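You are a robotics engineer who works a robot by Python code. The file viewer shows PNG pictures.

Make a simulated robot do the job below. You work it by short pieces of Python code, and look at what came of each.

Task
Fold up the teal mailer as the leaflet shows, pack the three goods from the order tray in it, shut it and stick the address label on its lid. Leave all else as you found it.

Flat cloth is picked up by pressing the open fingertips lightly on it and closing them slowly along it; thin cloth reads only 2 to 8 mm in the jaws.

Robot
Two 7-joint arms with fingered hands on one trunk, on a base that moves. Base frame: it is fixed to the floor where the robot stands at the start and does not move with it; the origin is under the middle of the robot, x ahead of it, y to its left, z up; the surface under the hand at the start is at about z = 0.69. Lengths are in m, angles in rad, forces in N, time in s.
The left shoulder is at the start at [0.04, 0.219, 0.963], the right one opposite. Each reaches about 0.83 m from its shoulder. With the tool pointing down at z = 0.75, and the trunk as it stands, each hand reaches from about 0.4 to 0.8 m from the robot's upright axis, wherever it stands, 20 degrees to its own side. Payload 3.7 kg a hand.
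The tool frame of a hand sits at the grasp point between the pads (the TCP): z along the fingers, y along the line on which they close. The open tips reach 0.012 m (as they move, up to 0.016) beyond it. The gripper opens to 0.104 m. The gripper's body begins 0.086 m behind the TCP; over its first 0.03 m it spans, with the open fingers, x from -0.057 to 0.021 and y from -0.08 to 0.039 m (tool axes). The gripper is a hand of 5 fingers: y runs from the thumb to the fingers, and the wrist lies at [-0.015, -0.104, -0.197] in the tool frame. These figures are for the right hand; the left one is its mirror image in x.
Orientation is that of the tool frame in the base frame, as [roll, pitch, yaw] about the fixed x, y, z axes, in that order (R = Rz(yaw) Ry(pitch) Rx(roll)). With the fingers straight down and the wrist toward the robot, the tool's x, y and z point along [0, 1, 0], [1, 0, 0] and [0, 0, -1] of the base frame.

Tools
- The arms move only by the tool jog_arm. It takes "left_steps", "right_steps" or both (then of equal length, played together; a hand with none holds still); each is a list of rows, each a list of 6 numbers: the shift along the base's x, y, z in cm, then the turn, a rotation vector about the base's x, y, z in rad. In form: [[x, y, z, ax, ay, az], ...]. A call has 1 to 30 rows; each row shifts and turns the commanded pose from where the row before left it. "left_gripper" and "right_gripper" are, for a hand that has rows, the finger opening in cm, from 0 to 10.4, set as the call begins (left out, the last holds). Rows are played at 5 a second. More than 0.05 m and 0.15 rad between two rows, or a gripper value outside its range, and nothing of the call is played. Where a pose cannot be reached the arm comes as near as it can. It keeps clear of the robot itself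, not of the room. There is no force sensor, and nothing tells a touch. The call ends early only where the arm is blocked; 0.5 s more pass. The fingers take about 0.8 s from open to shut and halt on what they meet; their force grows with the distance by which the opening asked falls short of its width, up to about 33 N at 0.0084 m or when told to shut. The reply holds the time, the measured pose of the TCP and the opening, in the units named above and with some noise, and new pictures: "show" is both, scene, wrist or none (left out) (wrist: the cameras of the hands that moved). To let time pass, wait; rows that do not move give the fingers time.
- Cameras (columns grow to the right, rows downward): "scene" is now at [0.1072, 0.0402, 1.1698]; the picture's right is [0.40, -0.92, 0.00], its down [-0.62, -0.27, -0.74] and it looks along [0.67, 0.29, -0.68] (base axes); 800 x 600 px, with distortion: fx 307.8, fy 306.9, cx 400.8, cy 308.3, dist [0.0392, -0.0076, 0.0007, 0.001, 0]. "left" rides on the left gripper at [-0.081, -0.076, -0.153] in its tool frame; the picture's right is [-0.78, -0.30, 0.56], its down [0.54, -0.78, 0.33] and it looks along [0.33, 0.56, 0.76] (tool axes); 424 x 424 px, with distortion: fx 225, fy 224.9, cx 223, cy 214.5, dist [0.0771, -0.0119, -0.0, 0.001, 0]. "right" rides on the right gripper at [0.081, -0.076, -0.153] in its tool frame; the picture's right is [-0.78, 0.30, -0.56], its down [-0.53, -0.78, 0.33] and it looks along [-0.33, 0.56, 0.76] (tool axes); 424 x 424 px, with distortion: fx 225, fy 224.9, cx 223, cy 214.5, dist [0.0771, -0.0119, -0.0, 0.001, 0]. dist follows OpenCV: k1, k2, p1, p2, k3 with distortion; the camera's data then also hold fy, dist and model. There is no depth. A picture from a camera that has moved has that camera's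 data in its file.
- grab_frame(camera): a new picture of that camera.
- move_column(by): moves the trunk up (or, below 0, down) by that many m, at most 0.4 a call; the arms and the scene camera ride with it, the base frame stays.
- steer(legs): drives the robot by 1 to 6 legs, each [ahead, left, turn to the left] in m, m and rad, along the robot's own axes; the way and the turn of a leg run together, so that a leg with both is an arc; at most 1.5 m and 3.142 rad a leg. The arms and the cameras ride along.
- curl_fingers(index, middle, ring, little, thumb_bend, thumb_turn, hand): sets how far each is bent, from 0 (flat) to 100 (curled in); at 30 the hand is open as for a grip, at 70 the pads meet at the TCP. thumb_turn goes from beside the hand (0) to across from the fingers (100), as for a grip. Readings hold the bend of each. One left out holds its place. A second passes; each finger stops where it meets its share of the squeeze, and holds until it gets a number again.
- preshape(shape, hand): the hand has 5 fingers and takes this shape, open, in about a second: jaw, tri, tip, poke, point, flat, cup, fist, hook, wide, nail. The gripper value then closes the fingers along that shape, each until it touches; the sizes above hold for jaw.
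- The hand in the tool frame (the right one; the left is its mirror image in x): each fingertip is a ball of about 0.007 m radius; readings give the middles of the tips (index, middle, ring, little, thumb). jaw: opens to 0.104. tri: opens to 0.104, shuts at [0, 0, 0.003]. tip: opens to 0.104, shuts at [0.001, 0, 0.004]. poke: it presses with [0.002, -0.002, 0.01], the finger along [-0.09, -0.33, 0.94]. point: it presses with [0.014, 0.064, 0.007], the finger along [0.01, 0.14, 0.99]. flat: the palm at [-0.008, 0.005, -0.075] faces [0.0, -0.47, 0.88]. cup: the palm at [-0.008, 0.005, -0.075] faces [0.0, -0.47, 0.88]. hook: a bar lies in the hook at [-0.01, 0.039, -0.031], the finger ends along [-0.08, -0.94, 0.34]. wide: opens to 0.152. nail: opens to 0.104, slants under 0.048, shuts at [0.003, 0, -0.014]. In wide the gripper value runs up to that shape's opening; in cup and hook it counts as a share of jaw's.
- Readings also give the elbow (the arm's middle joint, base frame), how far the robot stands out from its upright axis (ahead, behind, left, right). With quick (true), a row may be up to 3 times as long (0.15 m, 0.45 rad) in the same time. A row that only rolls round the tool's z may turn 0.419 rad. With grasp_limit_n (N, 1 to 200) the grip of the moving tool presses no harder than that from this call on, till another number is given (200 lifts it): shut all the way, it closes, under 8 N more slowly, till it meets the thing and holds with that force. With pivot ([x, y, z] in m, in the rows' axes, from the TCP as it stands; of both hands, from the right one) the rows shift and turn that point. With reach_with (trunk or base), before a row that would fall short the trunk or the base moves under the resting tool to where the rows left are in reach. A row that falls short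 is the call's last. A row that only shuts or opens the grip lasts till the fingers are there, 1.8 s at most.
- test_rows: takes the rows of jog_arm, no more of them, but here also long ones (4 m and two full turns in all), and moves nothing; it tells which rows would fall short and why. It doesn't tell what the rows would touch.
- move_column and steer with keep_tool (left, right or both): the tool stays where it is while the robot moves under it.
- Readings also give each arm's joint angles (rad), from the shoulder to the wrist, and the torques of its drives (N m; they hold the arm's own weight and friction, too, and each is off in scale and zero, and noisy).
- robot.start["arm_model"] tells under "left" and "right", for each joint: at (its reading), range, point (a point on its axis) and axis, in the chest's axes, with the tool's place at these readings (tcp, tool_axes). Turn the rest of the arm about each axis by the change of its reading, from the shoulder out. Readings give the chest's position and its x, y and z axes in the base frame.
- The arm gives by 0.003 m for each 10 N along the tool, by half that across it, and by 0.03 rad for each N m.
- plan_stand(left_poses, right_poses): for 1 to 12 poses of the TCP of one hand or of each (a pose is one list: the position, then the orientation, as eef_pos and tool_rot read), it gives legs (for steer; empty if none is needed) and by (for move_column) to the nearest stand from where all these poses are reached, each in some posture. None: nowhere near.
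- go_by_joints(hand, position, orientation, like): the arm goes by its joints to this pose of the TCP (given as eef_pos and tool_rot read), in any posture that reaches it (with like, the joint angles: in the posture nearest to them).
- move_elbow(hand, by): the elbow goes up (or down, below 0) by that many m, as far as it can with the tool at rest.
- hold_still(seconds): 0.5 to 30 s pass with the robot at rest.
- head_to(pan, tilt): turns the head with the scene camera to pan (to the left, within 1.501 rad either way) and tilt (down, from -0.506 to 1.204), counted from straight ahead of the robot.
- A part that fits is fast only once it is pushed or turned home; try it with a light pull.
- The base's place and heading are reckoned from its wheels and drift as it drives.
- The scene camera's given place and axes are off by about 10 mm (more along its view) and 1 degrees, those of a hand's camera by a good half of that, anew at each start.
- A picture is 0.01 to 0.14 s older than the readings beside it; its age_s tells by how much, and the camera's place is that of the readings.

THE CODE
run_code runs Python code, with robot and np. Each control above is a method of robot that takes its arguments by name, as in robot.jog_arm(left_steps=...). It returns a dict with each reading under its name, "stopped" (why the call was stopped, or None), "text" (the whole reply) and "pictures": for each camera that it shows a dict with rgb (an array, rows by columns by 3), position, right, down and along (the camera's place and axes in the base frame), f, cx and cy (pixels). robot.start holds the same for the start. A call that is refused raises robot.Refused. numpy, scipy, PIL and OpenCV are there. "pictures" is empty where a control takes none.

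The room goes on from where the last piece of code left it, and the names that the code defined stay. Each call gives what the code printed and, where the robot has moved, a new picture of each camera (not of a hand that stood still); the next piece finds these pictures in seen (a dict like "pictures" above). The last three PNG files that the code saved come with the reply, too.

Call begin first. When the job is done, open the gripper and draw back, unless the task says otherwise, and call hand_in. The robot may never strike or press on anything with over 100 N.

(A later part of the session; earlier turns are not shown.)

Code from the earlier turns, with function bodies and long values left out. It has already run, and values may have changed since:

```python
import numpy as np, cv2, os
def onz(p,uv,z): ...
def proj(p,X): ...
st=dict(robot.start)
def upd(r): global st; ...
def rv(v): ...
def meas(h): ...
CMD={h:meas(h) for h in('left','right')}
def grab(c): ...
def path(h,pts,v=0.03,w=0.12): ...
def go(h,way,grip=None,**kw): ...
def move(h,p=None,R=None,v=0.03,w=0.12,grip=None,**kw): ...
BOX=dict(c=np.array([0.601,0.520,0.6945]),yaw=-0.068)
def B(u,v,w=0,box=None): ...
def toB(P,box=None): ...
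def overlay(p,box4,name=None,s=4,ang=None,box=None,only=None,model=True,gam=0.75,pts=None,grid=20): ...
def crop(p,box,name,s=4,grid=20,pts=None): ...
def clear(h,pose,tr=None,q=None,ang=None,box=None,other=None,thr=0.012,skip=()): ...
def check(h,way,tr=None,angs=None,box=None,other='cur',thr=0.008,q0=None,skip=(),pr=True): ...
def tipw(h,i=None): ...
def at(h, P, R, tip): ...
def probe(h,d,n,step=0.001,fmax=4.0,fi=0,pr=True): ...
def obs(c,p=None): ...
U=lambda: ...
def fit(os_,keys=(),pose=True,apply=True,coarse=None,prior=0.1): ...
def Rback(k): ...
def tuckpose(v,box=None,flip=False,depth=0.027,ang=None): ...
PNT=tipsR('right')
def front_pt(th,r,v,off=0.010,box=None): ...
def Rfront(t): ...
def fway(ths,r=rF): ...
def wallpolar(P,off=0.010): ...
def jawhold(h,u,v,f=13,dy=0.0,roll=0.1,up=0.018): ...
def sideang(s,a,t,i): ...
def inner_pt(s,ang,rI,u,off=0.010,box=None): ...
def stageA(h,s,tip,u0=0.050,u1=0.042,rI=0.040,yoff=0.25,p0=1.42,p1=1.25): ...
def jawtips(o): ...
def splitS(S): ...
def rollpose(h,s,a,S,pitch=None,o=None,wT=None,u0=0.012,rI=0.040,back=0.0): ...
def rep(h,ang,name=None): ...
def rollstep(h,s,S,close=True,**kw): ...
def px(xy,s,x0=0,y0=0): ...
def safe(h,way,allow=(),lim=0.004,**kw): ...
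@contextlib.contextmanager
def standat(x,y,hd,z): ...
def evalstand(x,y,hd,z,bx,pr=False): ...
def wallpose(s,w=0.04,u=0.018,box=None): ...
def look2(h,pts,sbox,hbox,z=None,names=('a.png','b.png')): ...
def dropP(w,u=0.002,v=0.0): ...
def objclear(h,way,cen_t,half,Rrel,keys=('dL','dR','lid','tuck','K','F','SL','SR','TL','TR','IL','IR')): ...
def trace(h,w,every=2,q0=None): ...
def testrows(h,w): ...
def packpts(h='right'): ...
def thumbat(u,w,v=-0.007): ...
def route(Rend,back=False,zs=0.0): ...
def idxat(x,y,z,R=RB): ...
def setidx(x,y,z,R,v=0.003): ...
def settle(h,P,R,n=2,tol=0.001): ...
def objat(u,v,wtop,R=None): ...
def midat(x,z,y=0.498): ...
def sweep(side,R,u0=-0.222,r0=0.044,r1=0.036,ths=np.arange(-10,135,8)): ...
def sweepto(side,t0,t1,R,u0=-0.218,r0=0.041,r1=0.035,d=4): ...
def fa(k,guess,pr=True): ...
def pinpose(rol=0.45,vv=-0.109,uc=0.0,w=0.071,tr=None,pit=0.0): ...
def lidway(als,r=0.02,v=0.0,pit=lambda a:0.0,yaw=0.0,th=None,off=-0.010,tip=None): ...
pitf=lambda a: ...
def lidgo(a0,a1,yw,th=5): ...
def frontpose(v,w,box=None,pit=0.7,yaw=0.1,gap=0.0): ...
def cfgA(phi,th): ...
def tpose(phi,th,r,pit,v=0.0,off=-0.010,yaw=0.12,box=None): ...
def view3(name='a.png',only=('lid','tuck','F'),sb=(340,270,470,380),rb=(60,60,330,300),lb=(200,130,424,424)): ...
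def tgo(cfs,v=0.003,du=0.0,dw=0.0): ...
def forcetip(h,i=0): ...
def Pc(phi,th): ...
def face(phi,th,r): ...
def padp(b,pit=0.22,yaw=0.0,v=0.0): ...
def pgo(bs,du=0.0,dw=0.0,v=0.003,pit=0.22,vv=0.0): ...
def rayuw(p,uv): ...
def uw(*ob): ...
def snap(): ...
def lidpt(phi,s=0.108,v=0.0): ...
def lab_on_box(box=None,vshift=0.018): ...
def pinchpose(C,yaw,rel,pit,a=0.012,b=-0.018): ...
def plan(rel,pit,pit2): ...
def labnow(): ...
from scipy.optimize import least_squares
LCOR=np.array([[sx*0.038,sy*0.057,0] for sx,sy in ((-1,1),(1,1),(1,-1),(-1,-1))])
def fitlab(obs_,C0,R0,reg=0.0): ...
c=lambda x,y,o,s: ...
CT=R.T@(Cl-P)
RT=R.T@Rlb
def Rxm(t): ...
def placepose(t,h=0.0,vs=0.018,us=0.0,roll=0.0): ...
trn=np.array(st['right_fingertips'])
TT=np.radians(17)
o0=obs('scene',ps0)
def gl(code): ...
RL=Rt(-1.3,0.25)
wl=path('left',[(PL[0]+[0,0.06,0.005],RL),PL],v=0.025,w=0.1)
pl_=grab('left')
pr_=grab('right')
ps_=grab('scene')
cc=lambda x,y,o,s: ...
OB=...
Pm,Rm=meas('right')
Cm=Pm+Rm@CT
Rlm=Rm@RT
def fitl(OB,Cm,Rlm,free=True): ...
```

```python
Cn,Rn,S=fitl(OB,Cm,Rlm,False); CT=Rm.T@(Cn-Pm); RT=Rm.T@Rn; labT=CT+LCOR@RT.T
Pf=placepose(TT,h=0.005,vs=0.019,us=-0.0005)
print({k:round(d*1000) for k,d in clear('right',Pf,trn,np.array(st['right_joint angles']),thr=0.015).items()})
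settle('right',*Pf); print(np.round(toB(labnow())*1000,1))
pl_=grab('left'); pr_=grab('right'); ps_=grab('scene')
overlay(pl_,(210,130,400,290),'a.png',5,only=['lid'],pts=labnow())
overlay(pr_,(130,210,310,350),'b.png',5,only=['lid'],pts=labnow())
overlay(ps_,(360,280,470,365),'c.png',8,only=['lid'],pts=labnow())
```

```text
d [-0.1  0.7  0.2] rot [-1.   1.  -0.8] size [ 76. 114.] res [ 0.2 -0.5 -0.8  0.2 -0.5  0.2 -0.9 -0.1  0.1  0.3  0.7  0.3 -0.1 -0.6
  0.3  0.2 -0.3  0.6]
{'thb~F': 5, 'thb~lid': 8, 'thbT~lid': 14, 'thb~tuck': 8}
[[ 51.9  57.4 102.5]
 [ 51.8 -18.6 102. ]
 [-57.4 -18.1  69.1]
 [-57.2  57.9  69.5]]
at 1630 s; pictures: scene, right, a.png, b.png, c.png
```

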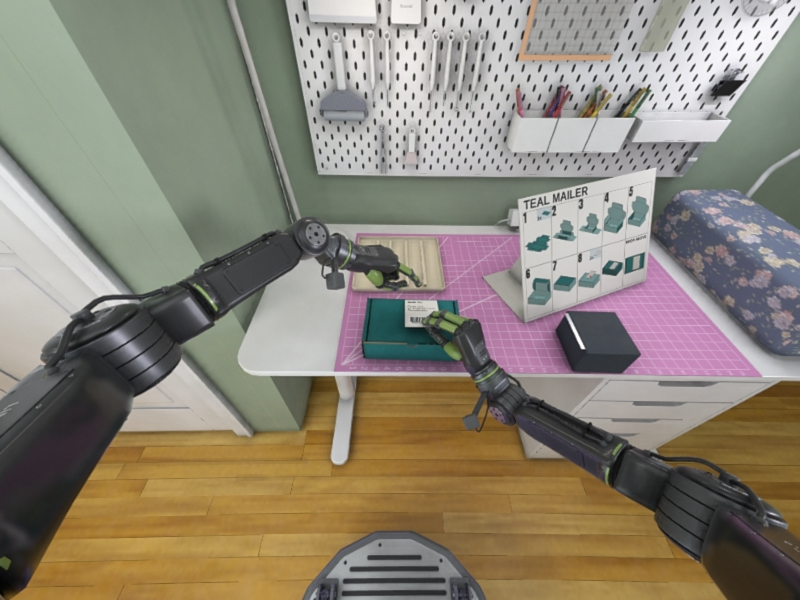

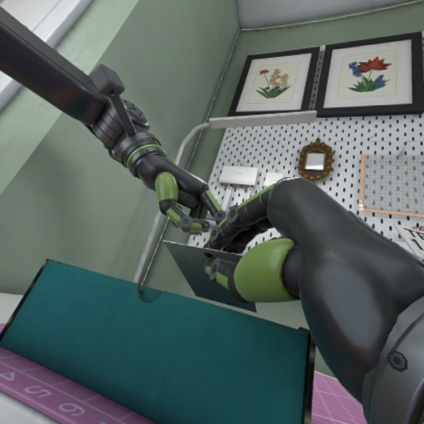

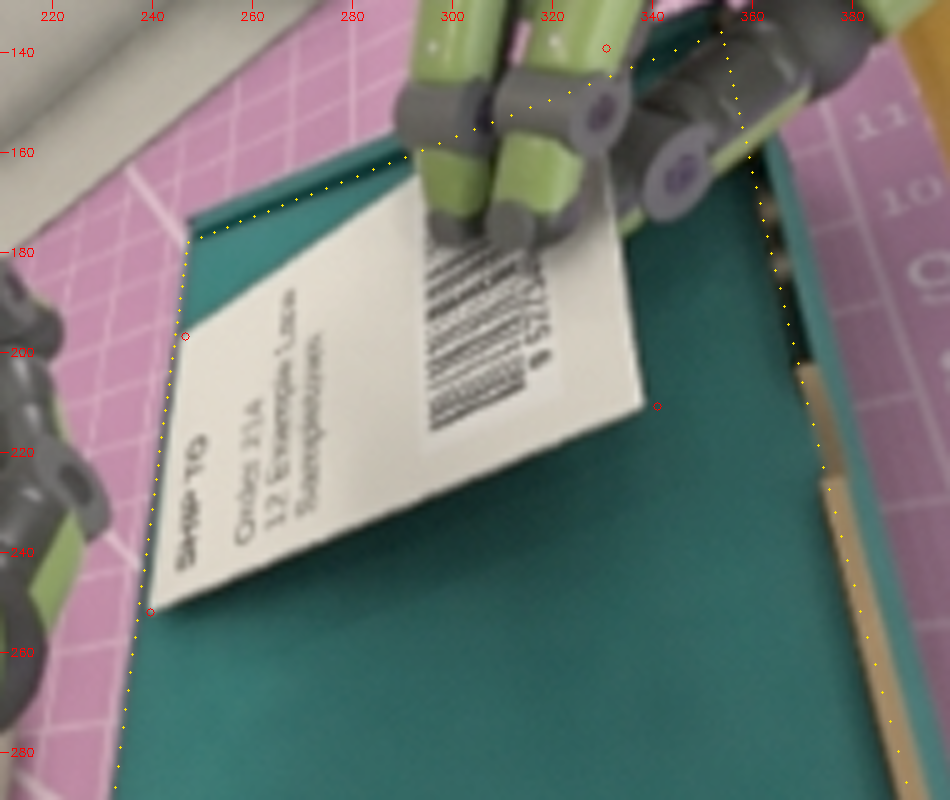

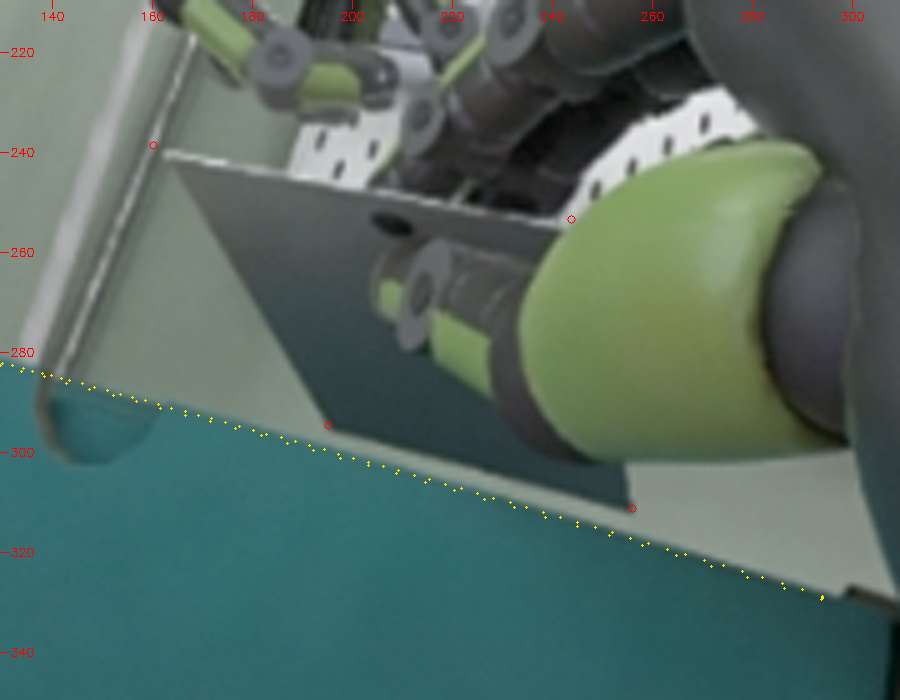

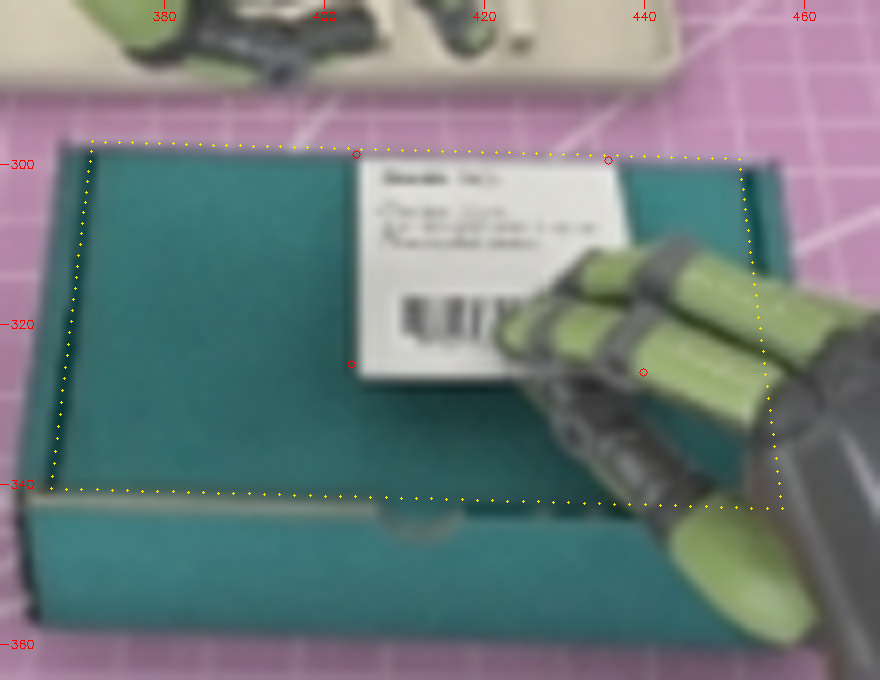

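```python
Pf=placepose(TT,h=0.003,vs=0.0185,us=0.001); settle('right',*Pf); print(np.round(toB(labnow())*1000,1))
move('right',CMD['right'][0]+[0,0,-0.0035],v=0.0015); upd(robot.hold_still(seconds=0.5)); print(np.round(toB(labnow())*1000,1))
pl_=grab('left'); pr_=grab('right'); ps_=grab('scene')
overlay(pl_,(210,130,400,290),'a.png',5,only=['lid'],pts=labnow())
overlay(pr_,(130,210,310,350),'b.png',5,only=['lid'],pts=labnow())
overlay(ps_,(360,280,470,365),'c.png',8,only=['lid'],pts=labnow())
```

```text
[[ 52.1  55.1  99.6]
 [ 51.8 -20.9  99.2]
 [-57.2 -20.3  65.8]
 [-56.9  55.7  66.2]]
right t 1632.0 pos [0.5736 0.4473 0.7852] err mm [ 1.5 -0.3 -1. ] rot err [-0.005 -0.002 -0.001] open 0.0002 q [0.522, 0.522, -1.162, 1.161, 0.723, 0.998, 0.248]
[[ 54.   56.2  95.4]
 [ 53.9 -19.8  95.1]
 [-55.2 -19.6  62. ]
 [-55.1  56.4  62.3]]
at 1632 s; pictures: scene, right, a.png, b.png, c.png
```

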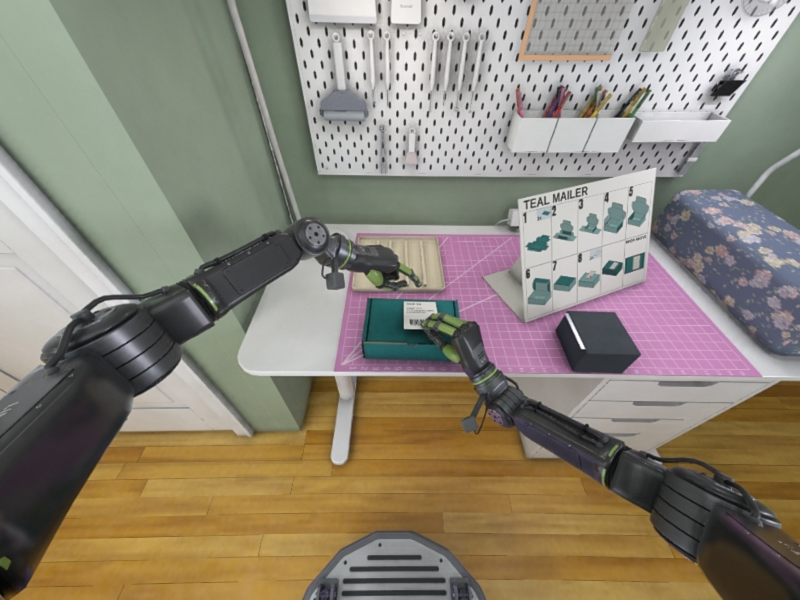

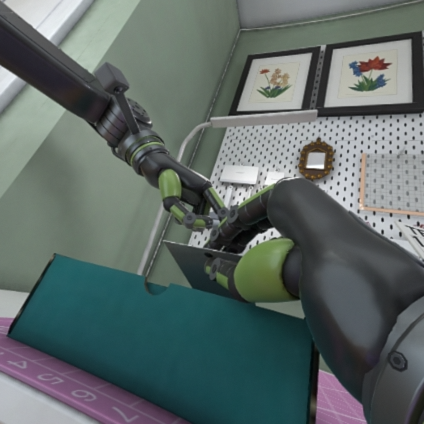

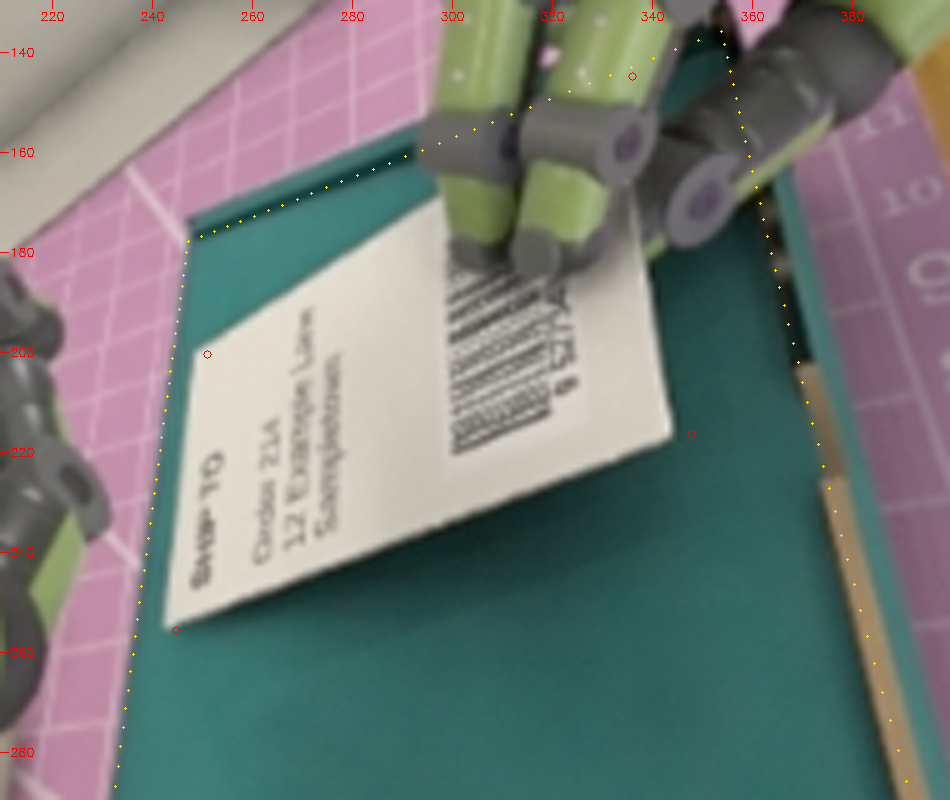

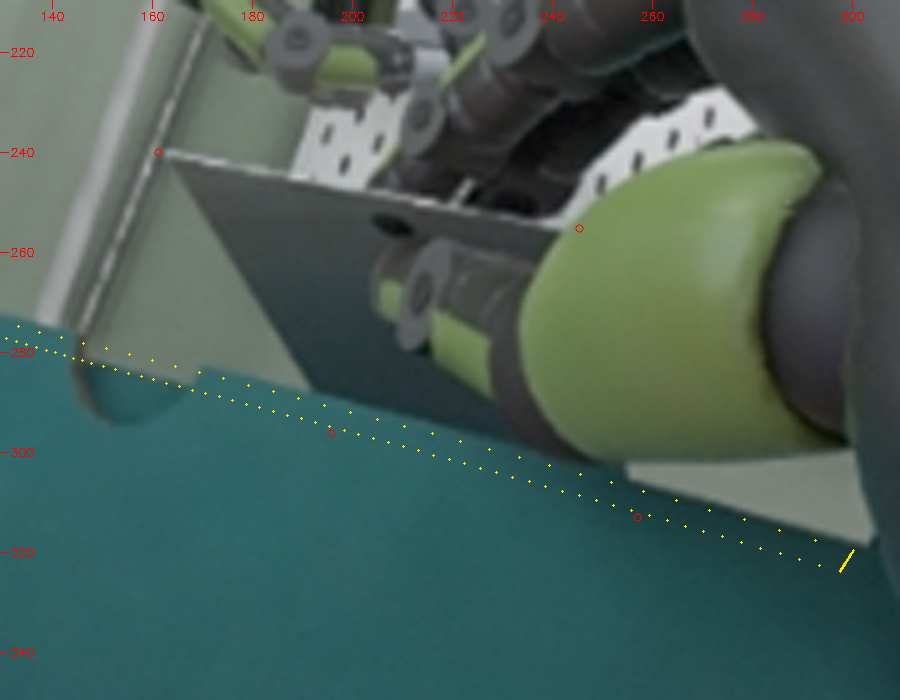

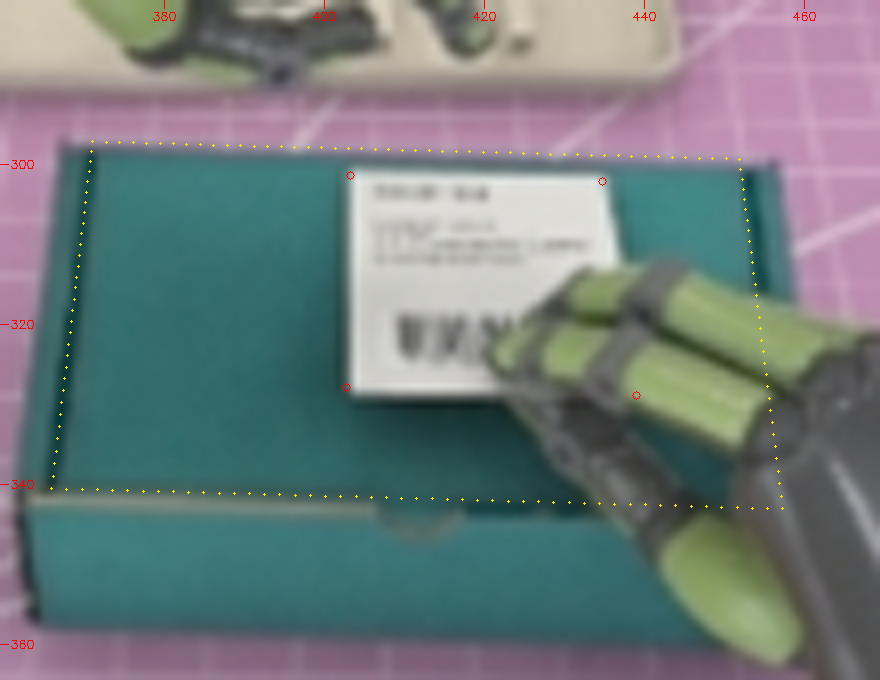

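```python
zl=0.695+0.0645
print(np.round(toB(onz(pl_,[cc(164,626,(210,130),5),cc(195,351,(210,130),5),cc(139,620,(210,130),5),cc(176,345,(210,130),5)],zl))*1000,1))
tipL=np.array(st['left_fingertips'][0])*[-1,1,1]
PL1=at('left',B(-0.046,0.016,0.0645+0.003+0.007+0.010),RL,tipL)
wl=path('left',[PL1],v=0.012); check('left',wl,tr=PNT,thr=0.02)
settle('left',*PL1); print(np.round(toB(tipw('left',0))*1000,1),np.round(toB(tipw('left',4))*1000,1))
pl_=grab('left'); pr_=grab('right'); ps_=grab('scene')
overlay(pl_,(170,100,400,290),'a.png',4,only=['lid'],pts=labnow())
overlay(ps_,(360,270,470,365),'c.png',8,only=['lid'],pts=labnow())
```

```text
[[-56.9 -19.5  64.5]
 [-57.5  56.7  64.5]
 [-64.  -17.   64.5]
 [-63.8  61.   64.5]]
left n 5 margin 0.66 ikerr 0.0000 {'idxT~lid': (13, 4), 'idxT~K': (20, 4)}
[-45.3  15.8  83.7] [-27.9 -17.1 102.7]
at 1636 s; pictures: scene, left, a.png, c.png
```

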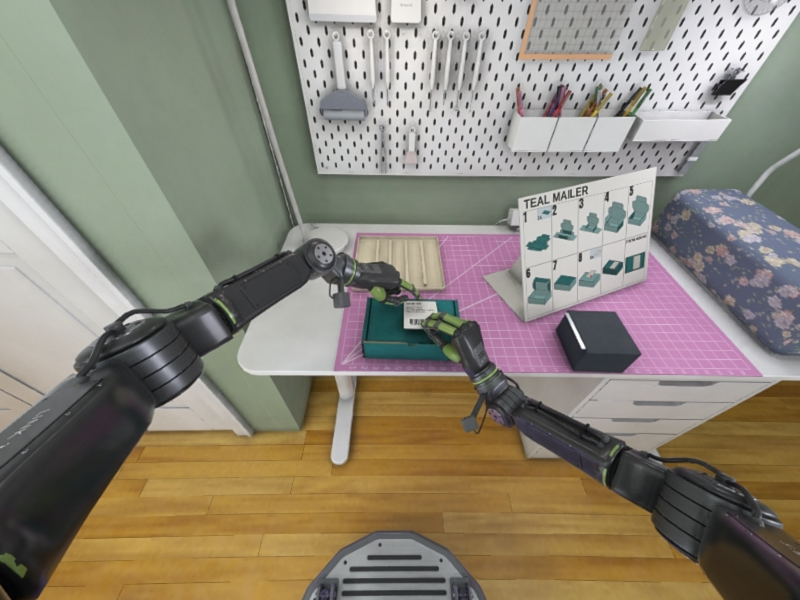

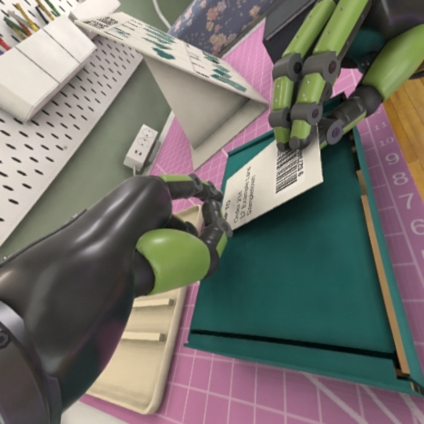

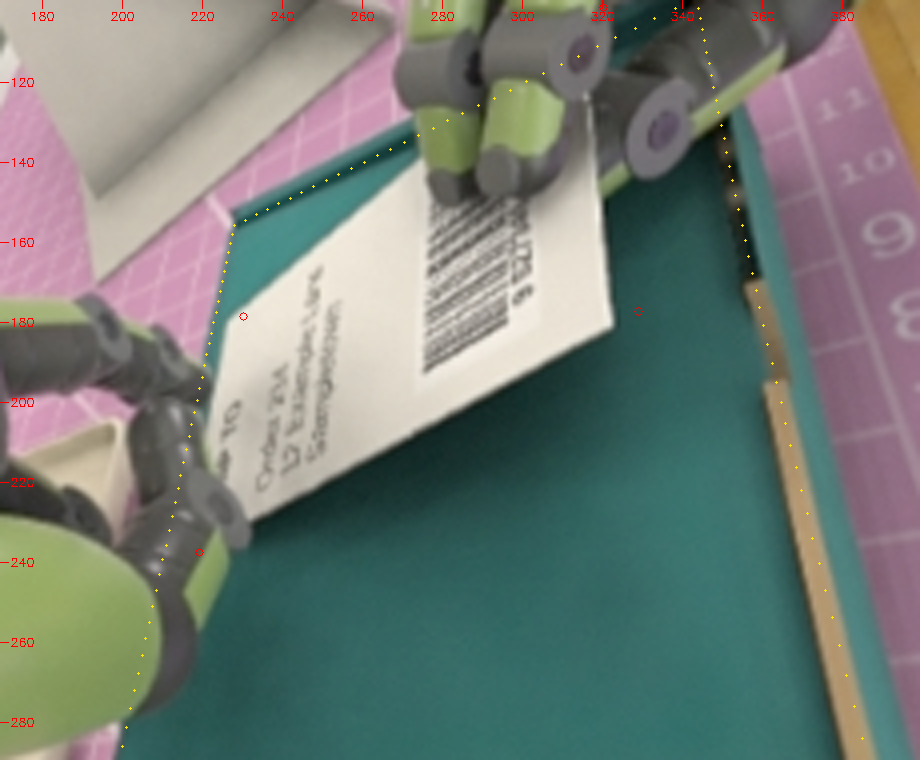

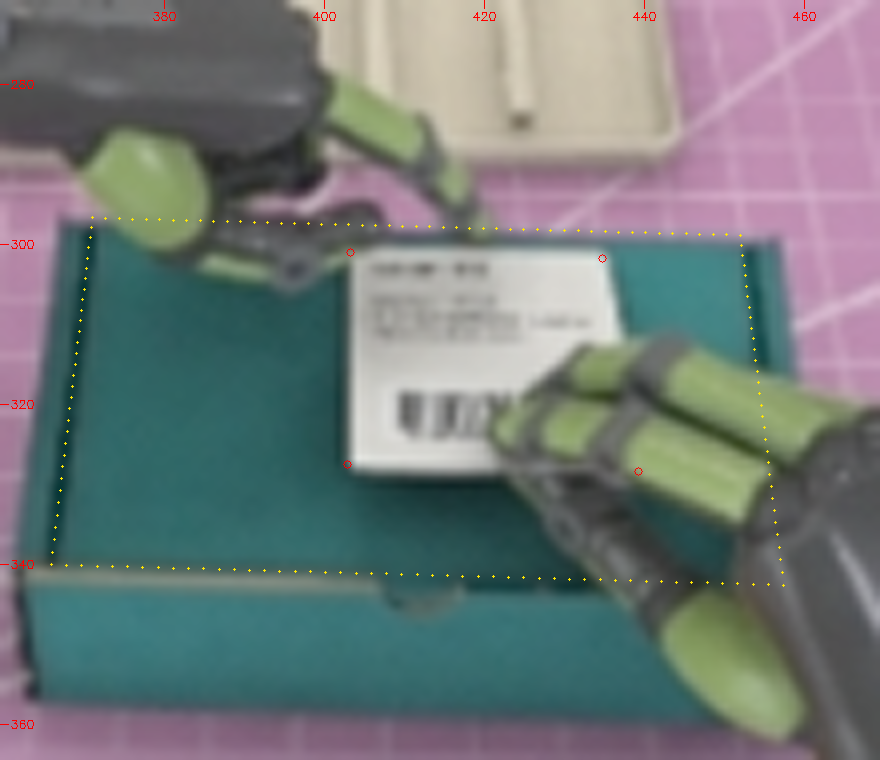

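```python
print(proj(ps_,[tipw('left',0)]))
move('left',CMD['left'][0]+U()*0.002,pr=False)
df=probe('left',[0,0,-1],14,step=0.001,fmax=2.5)
pl_=grab('left'); pr_=grab('right'); ps_=grab('scene')
overlay(pl_,(170,100,400,290),'a.png',4,only=['lid'],pts=labnow())
overlay(pr_,(130,210,310,350),'b.png',5,only=['lid'],pts=labnow())
overlay(ps_,(360,270,470,365),'c.png',8,only=['lid'],pts=np.vstack([labnow(),tipw('left',0)]))
```

```text
[[418.6423 298.0303]]
0 cmd [-33.  -47.2  68.4] err [ 0.1 -0.7 -0.1] tip [-42.9  15.   83.5] [-0.0144, 0.0624, 0.0001] dF [0. 0. 0.]
1 cmd [-33.  -47.2  67.4] err [-0.5 -0.  -0.5] tip [-42.3  14.4  82.1] [-0.0144, 0.0624, 0.0001] dF [0. 0. 0.]
2 cmd [-33.  -47.2  66.4] err [-0.5 -1.3  1. ] tip [-42.4  15.6  82.7] [-0.0144, 0.0624, 0.0001] dF [-0.4  0.3  0.2]
3 cmd [-33.  -47.2  65.4] err [-0.8  0.1  0.7] tip [-41.9  14.3  81.4] [-0.0144, 0.0624, 0.0001] dF [ 0.4 -0.5 -0.2]
4 cmd [-33.  -47.2  64.4] err [-0.7 -0.1  1.4] tip [-42.   14.5  81.1] [-0.0144, 0.0624, 0.0001] dF [ 0.2 -0.6 -0.2]
5 cmd [-33.  -47.2  63.4] err [-0.4 -1.5  0.3] tip [-42.5  15.8  79. ] [-0.0144, 0.0624, 0.0001] dF [0.  0.  0.3]
6 cmd [-33.  -47.2  62.4] err [-0.3 -0.5  0.3] tip [-42.5  14.8  78. ] [-0.0144, 0.0624, 0.0001] dF [ 0.4 -1.1 -0.7]
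7 cmd [-33.  -47.2  61.4] err [-0.1 -1.2  0.7] tip [-42.7  15.5  77.4] [-0.0144, 0.0624, 0.0001] dF [-0.3  0.3  1.4]
8 cmd [-33.  -47.2  60.4] err [ 1.2 -1.8 -0. ] tip [-44.1  15.9  75.7] [-0.0144, 0.0624, 0.0001] dF [0.1 0.  1.3]
9 cmd [-33.  -47.2  59.4] err [ 1.3 -1.3 -0. ] tip [-44.1  15.4  74.7] [-0.0144, 0.0624, 0.0001] dF [ 0.1 -0.5  0. ]
10 cmd [-33.  -47.2  58.4] err [ 0.5 -2.4  1.6] tip [-43.5  16.6  75.3] [-0.0144, 0.0624, 0.0001] dF [ 0.4 -1.  -0.9]
11 cmd [-33.  -47.2  57.4] err [ 1.2 -2.5 -0.5] tip [-44.2  16.6  72.2] [-0.0144, 0.0624, 0.0001] dF [-0.2  0.7  0.3]
12 cmd [-33.  -47.2  56.4] err [ 2.5 -2.1  1.1] tip [-46.   16.6  72.7] [-0.0141, 0.063, 0.0005] dF [-0.2 -0.3 -1.2]
13 cmd [-33.  -47.2  55.4] err [ 0.9 -0.5  1.2] tip [-44.8  15.4  73.6] [-0.0136, 0.0639, -0.0009] dF [-0.1 -0.4 -2.7]
at 1644 s; pictures: scene, left, a.png, b.png, c.png
```

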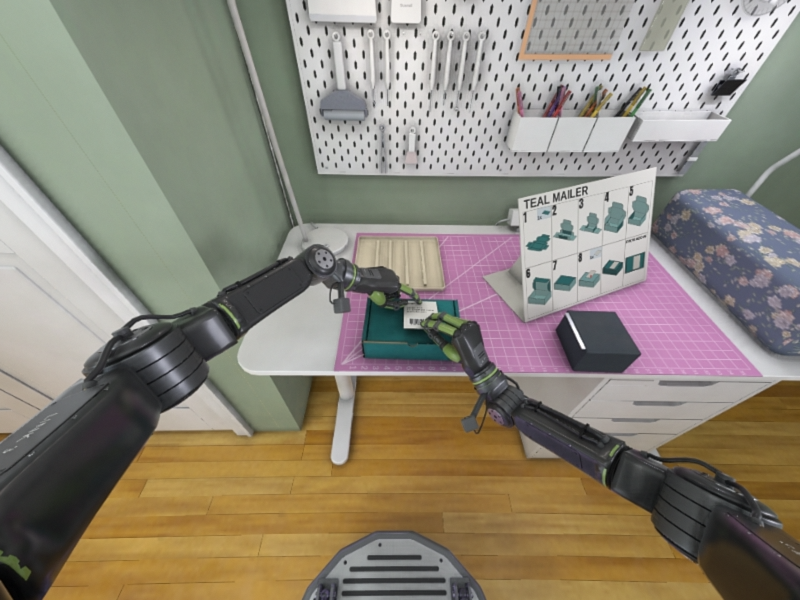

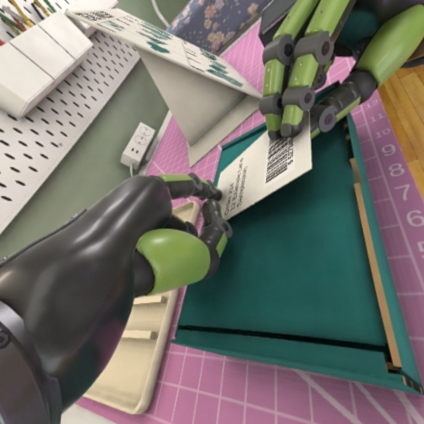

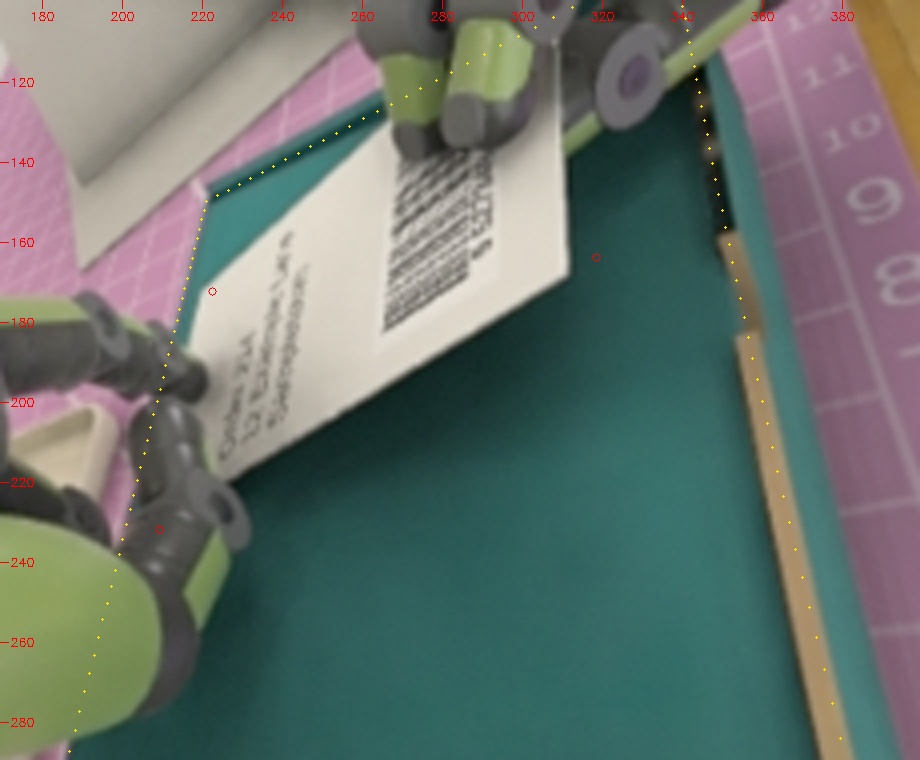

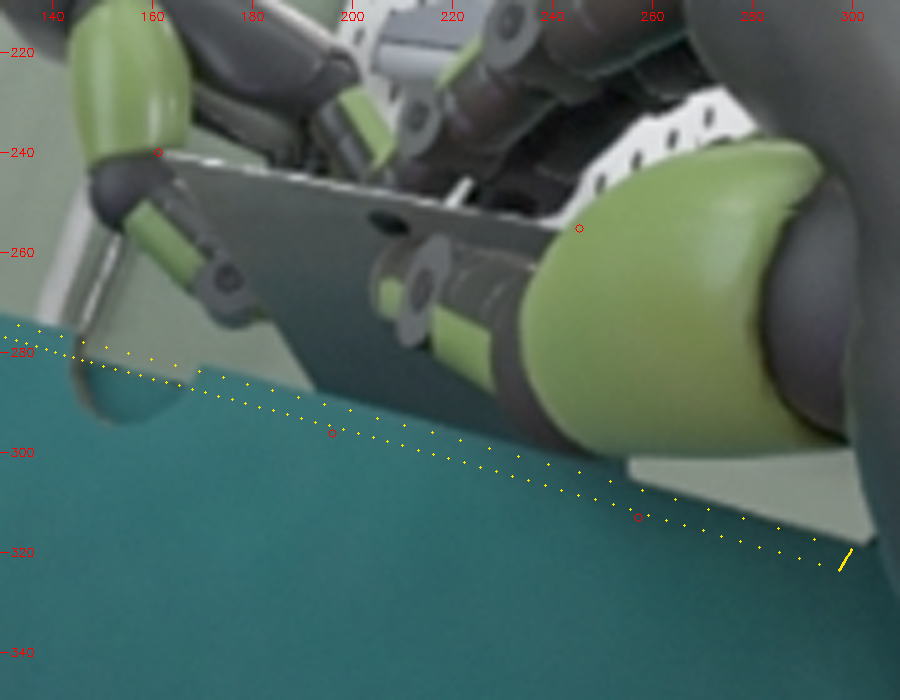

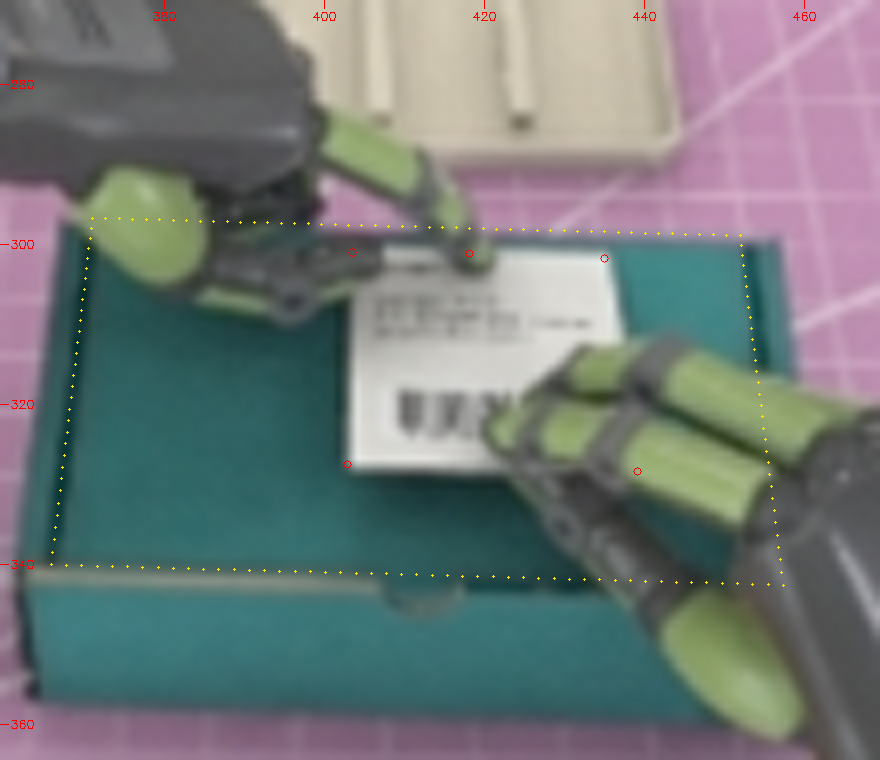

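```python
def views():
    global pl_,pr_,ps_
    pl_=grab('left'); pr_=grab('right'); ps_=grab('scene')
    overlay(pl_,(170,90,400,290),'a.png',4,only=['lid'])
    overlay(pr_,(110,190,310,350),'b.png',4,only=['lid'])
    overlay(ps_,(360,270,480,370),'c.png',7,only=['lid'])
upd(robot.curl_fingers(index=58,middle=58,hand='right')); print(st['right_fingertips'],st['right_bend'],st['left_fingertips'][0])
views()
```

```text
[[0.0097, 0.0146, 0.0039], [-0.0068, 0.0152, 0.0045], [-0.0259, -0.0037, -0.065], [-0.037, -0.0045, -0.0707], [-0.001, -0.0062, 0.0029]] [64.0, 64.0, 100.0, 100.0, 70.0, 100.0] [-0.0142, 0.0628, 0.0]
at 1645 s; pictures: scene, right, a.png, b.png, c.png
```

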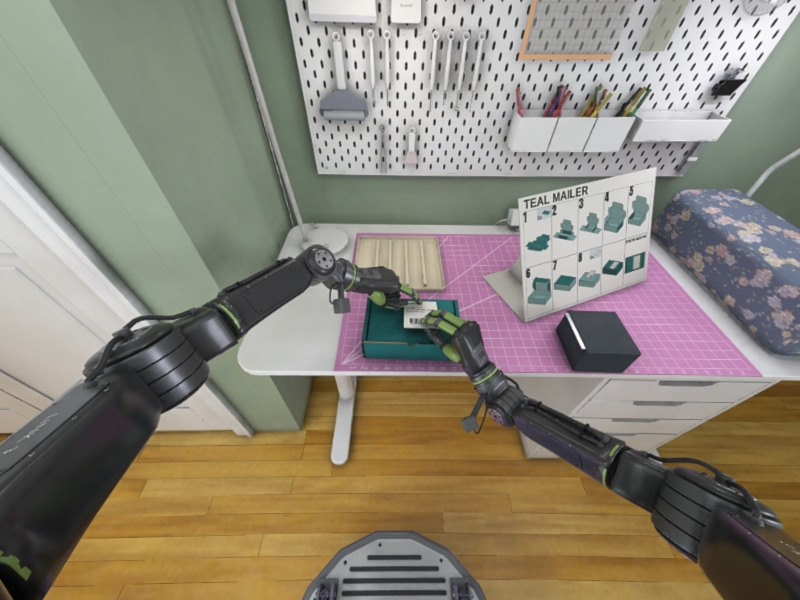

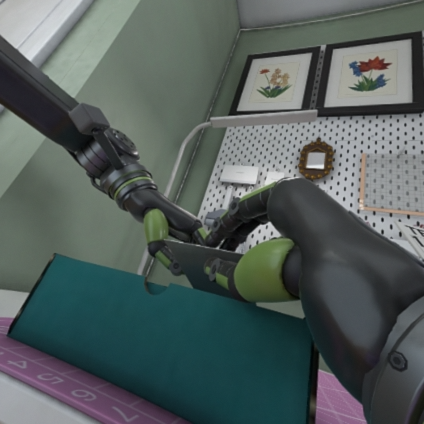

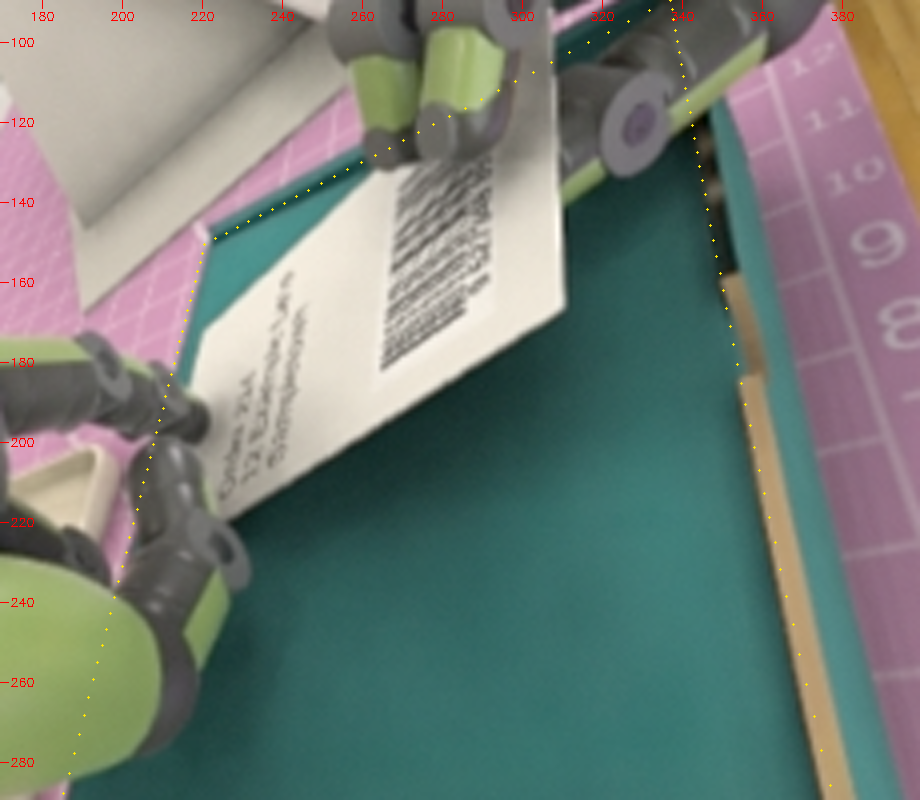

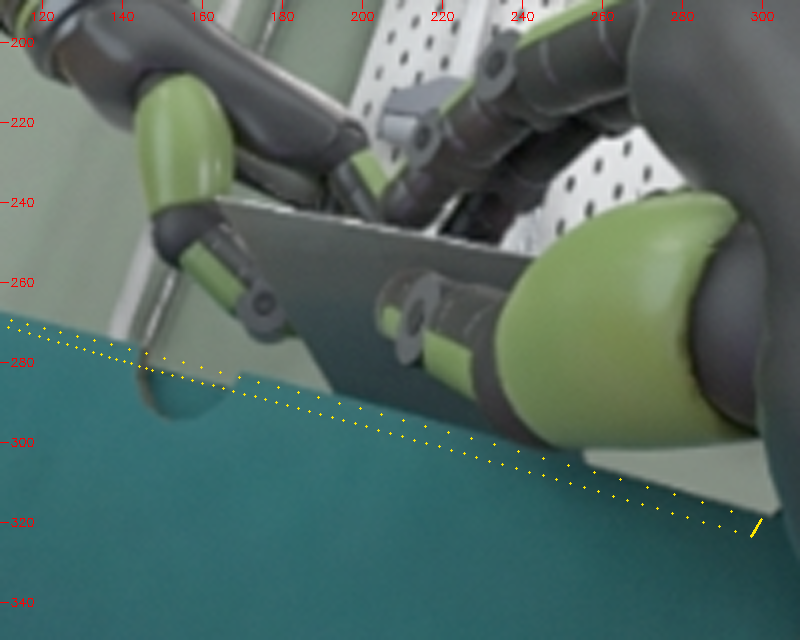

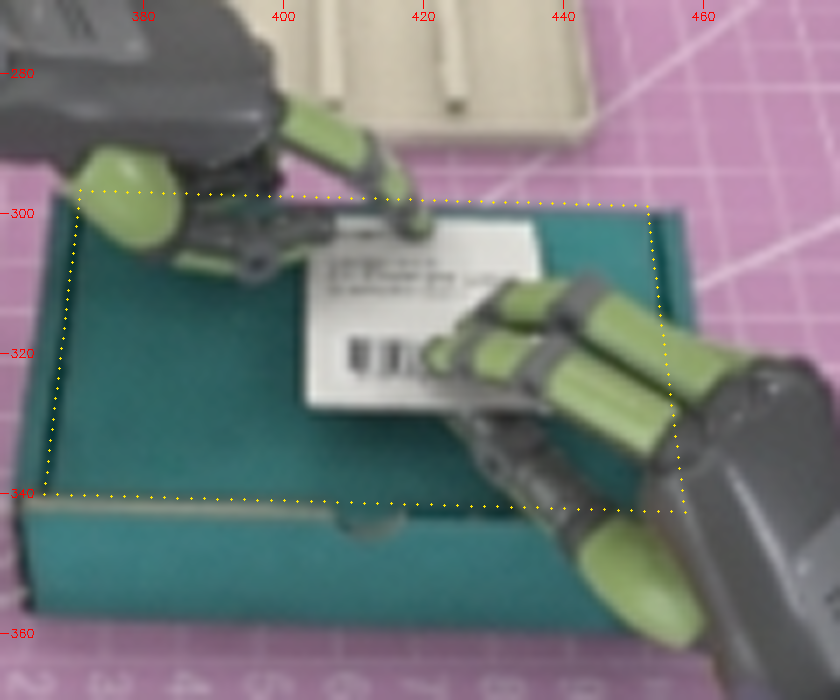

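```python
move('left',CMD['left'][0]+[0,0,-0.0015],pr=False); print(st['left_fingertips'][0])
move('right',CMD['right'][0]+U()*0.010+[0,0,0.001],v=0.002); print(st['left_fingertips'][0],np.round(toB(tipw('right',4))*1000,1))
views()
```

```text
[-0.0142, 0.0628, 0.0]
right t 1647.3 pos [0.5644 0.4486 0.7869] err mm [ 2.2 -0.2 -0.3] rot err [-0.005 -0.002 -0.002] open 0.0161 q [0.496, 0.546, -1.152, 1.216, 0.73, 0.983, 0.222]
[-0.0142, 0.0628, 0.0] [49.7 30.4 85.3]
at 1647 s; pictures: scene, right, a.png, b.png, c.png
```

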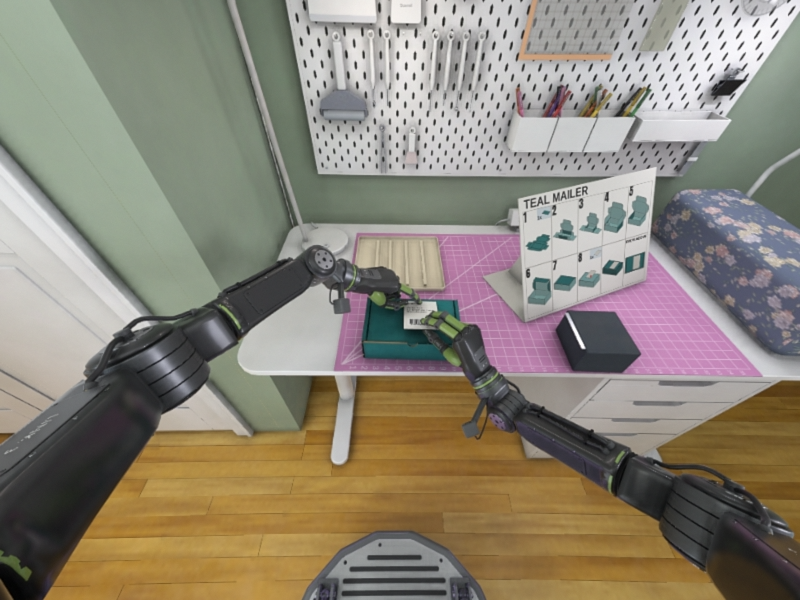

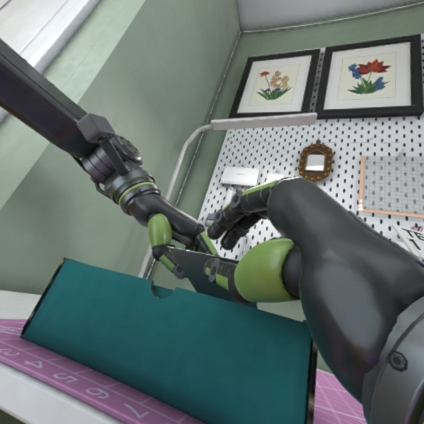

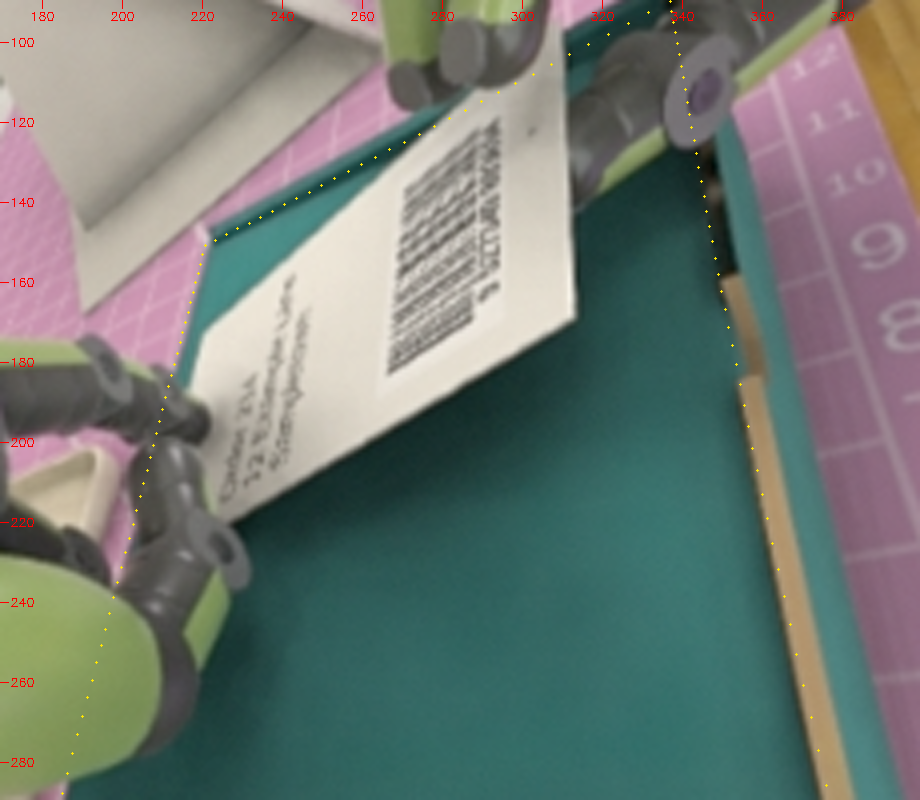

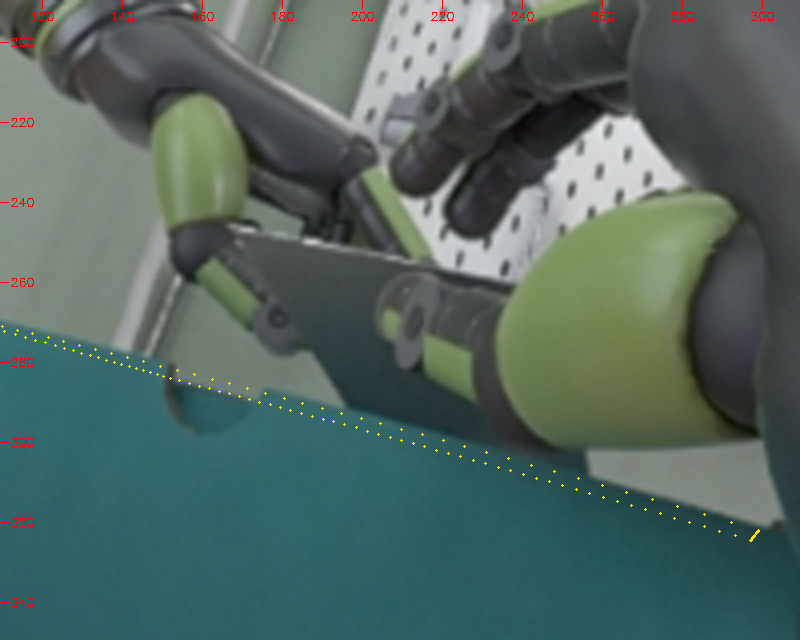

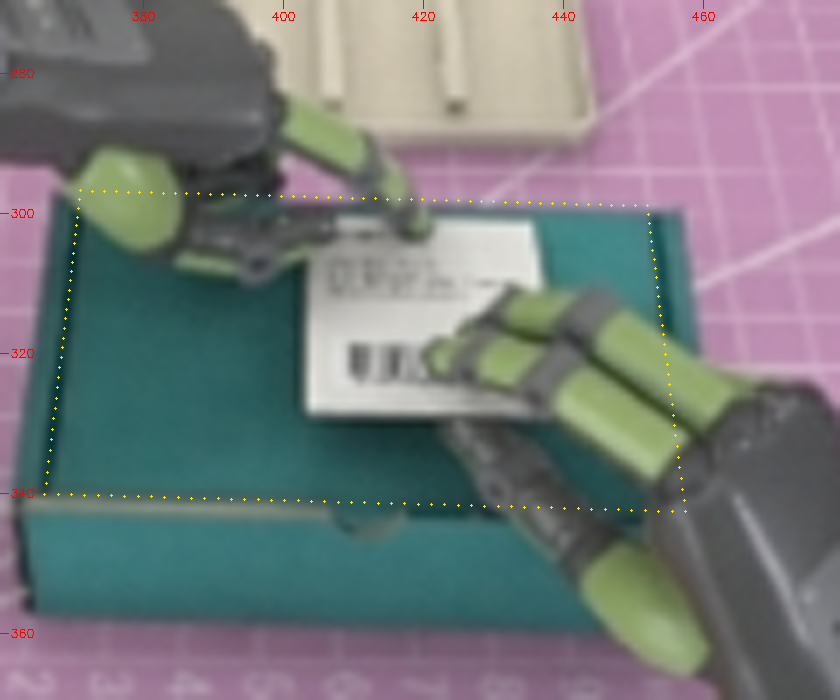

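```python
move('left',CMD['left'][0]+[0,0,-0.0015],pr=False); print(st['left_fingertips'][0])
Pc,Rc=CMD['right']
w=path('right',[(Pc+U()*0.008+[0,0,-0.002],Rc),(Pc+U()*0.018+[0,0,-0.006],Rc),(Pc+U()*0.028+[0,0,-0.006],Rc)],v=0.002)
check('right',w,thr=0.012)
go('right',w); print(st['left_fingertips'][0],np.round(toB(tipw('right',4))*1000,1))
views()
```

```text
[-0.0142, 0.0628, 0.0]
right n 16 margin 0.94 ikerr 0.0000 {'thb~F': (4, 5), 'thbT~F': (5, 5), 'thb~tuck': (6, 1), 'thb~lid': (6, 1), 'thbT~tuck': (7, 1), 'thbT~lid': (7, 1)}
right t 1651.5 pos [0.5366 0.4519 0.78  ] err mm [ 2.2 -0.2 -1.2] rot err [-0.005  0.001 -0.   ] open 0.0149 q [0.44, 0.581, -1.164, 1.295, 0.75, 0.997, 0.155]
[-0.0148, 0.0619, -0.0002] [78.3 29.3 79.4]
at 1652 s; pictures: scene, right, a.png, b.png, c.png
```

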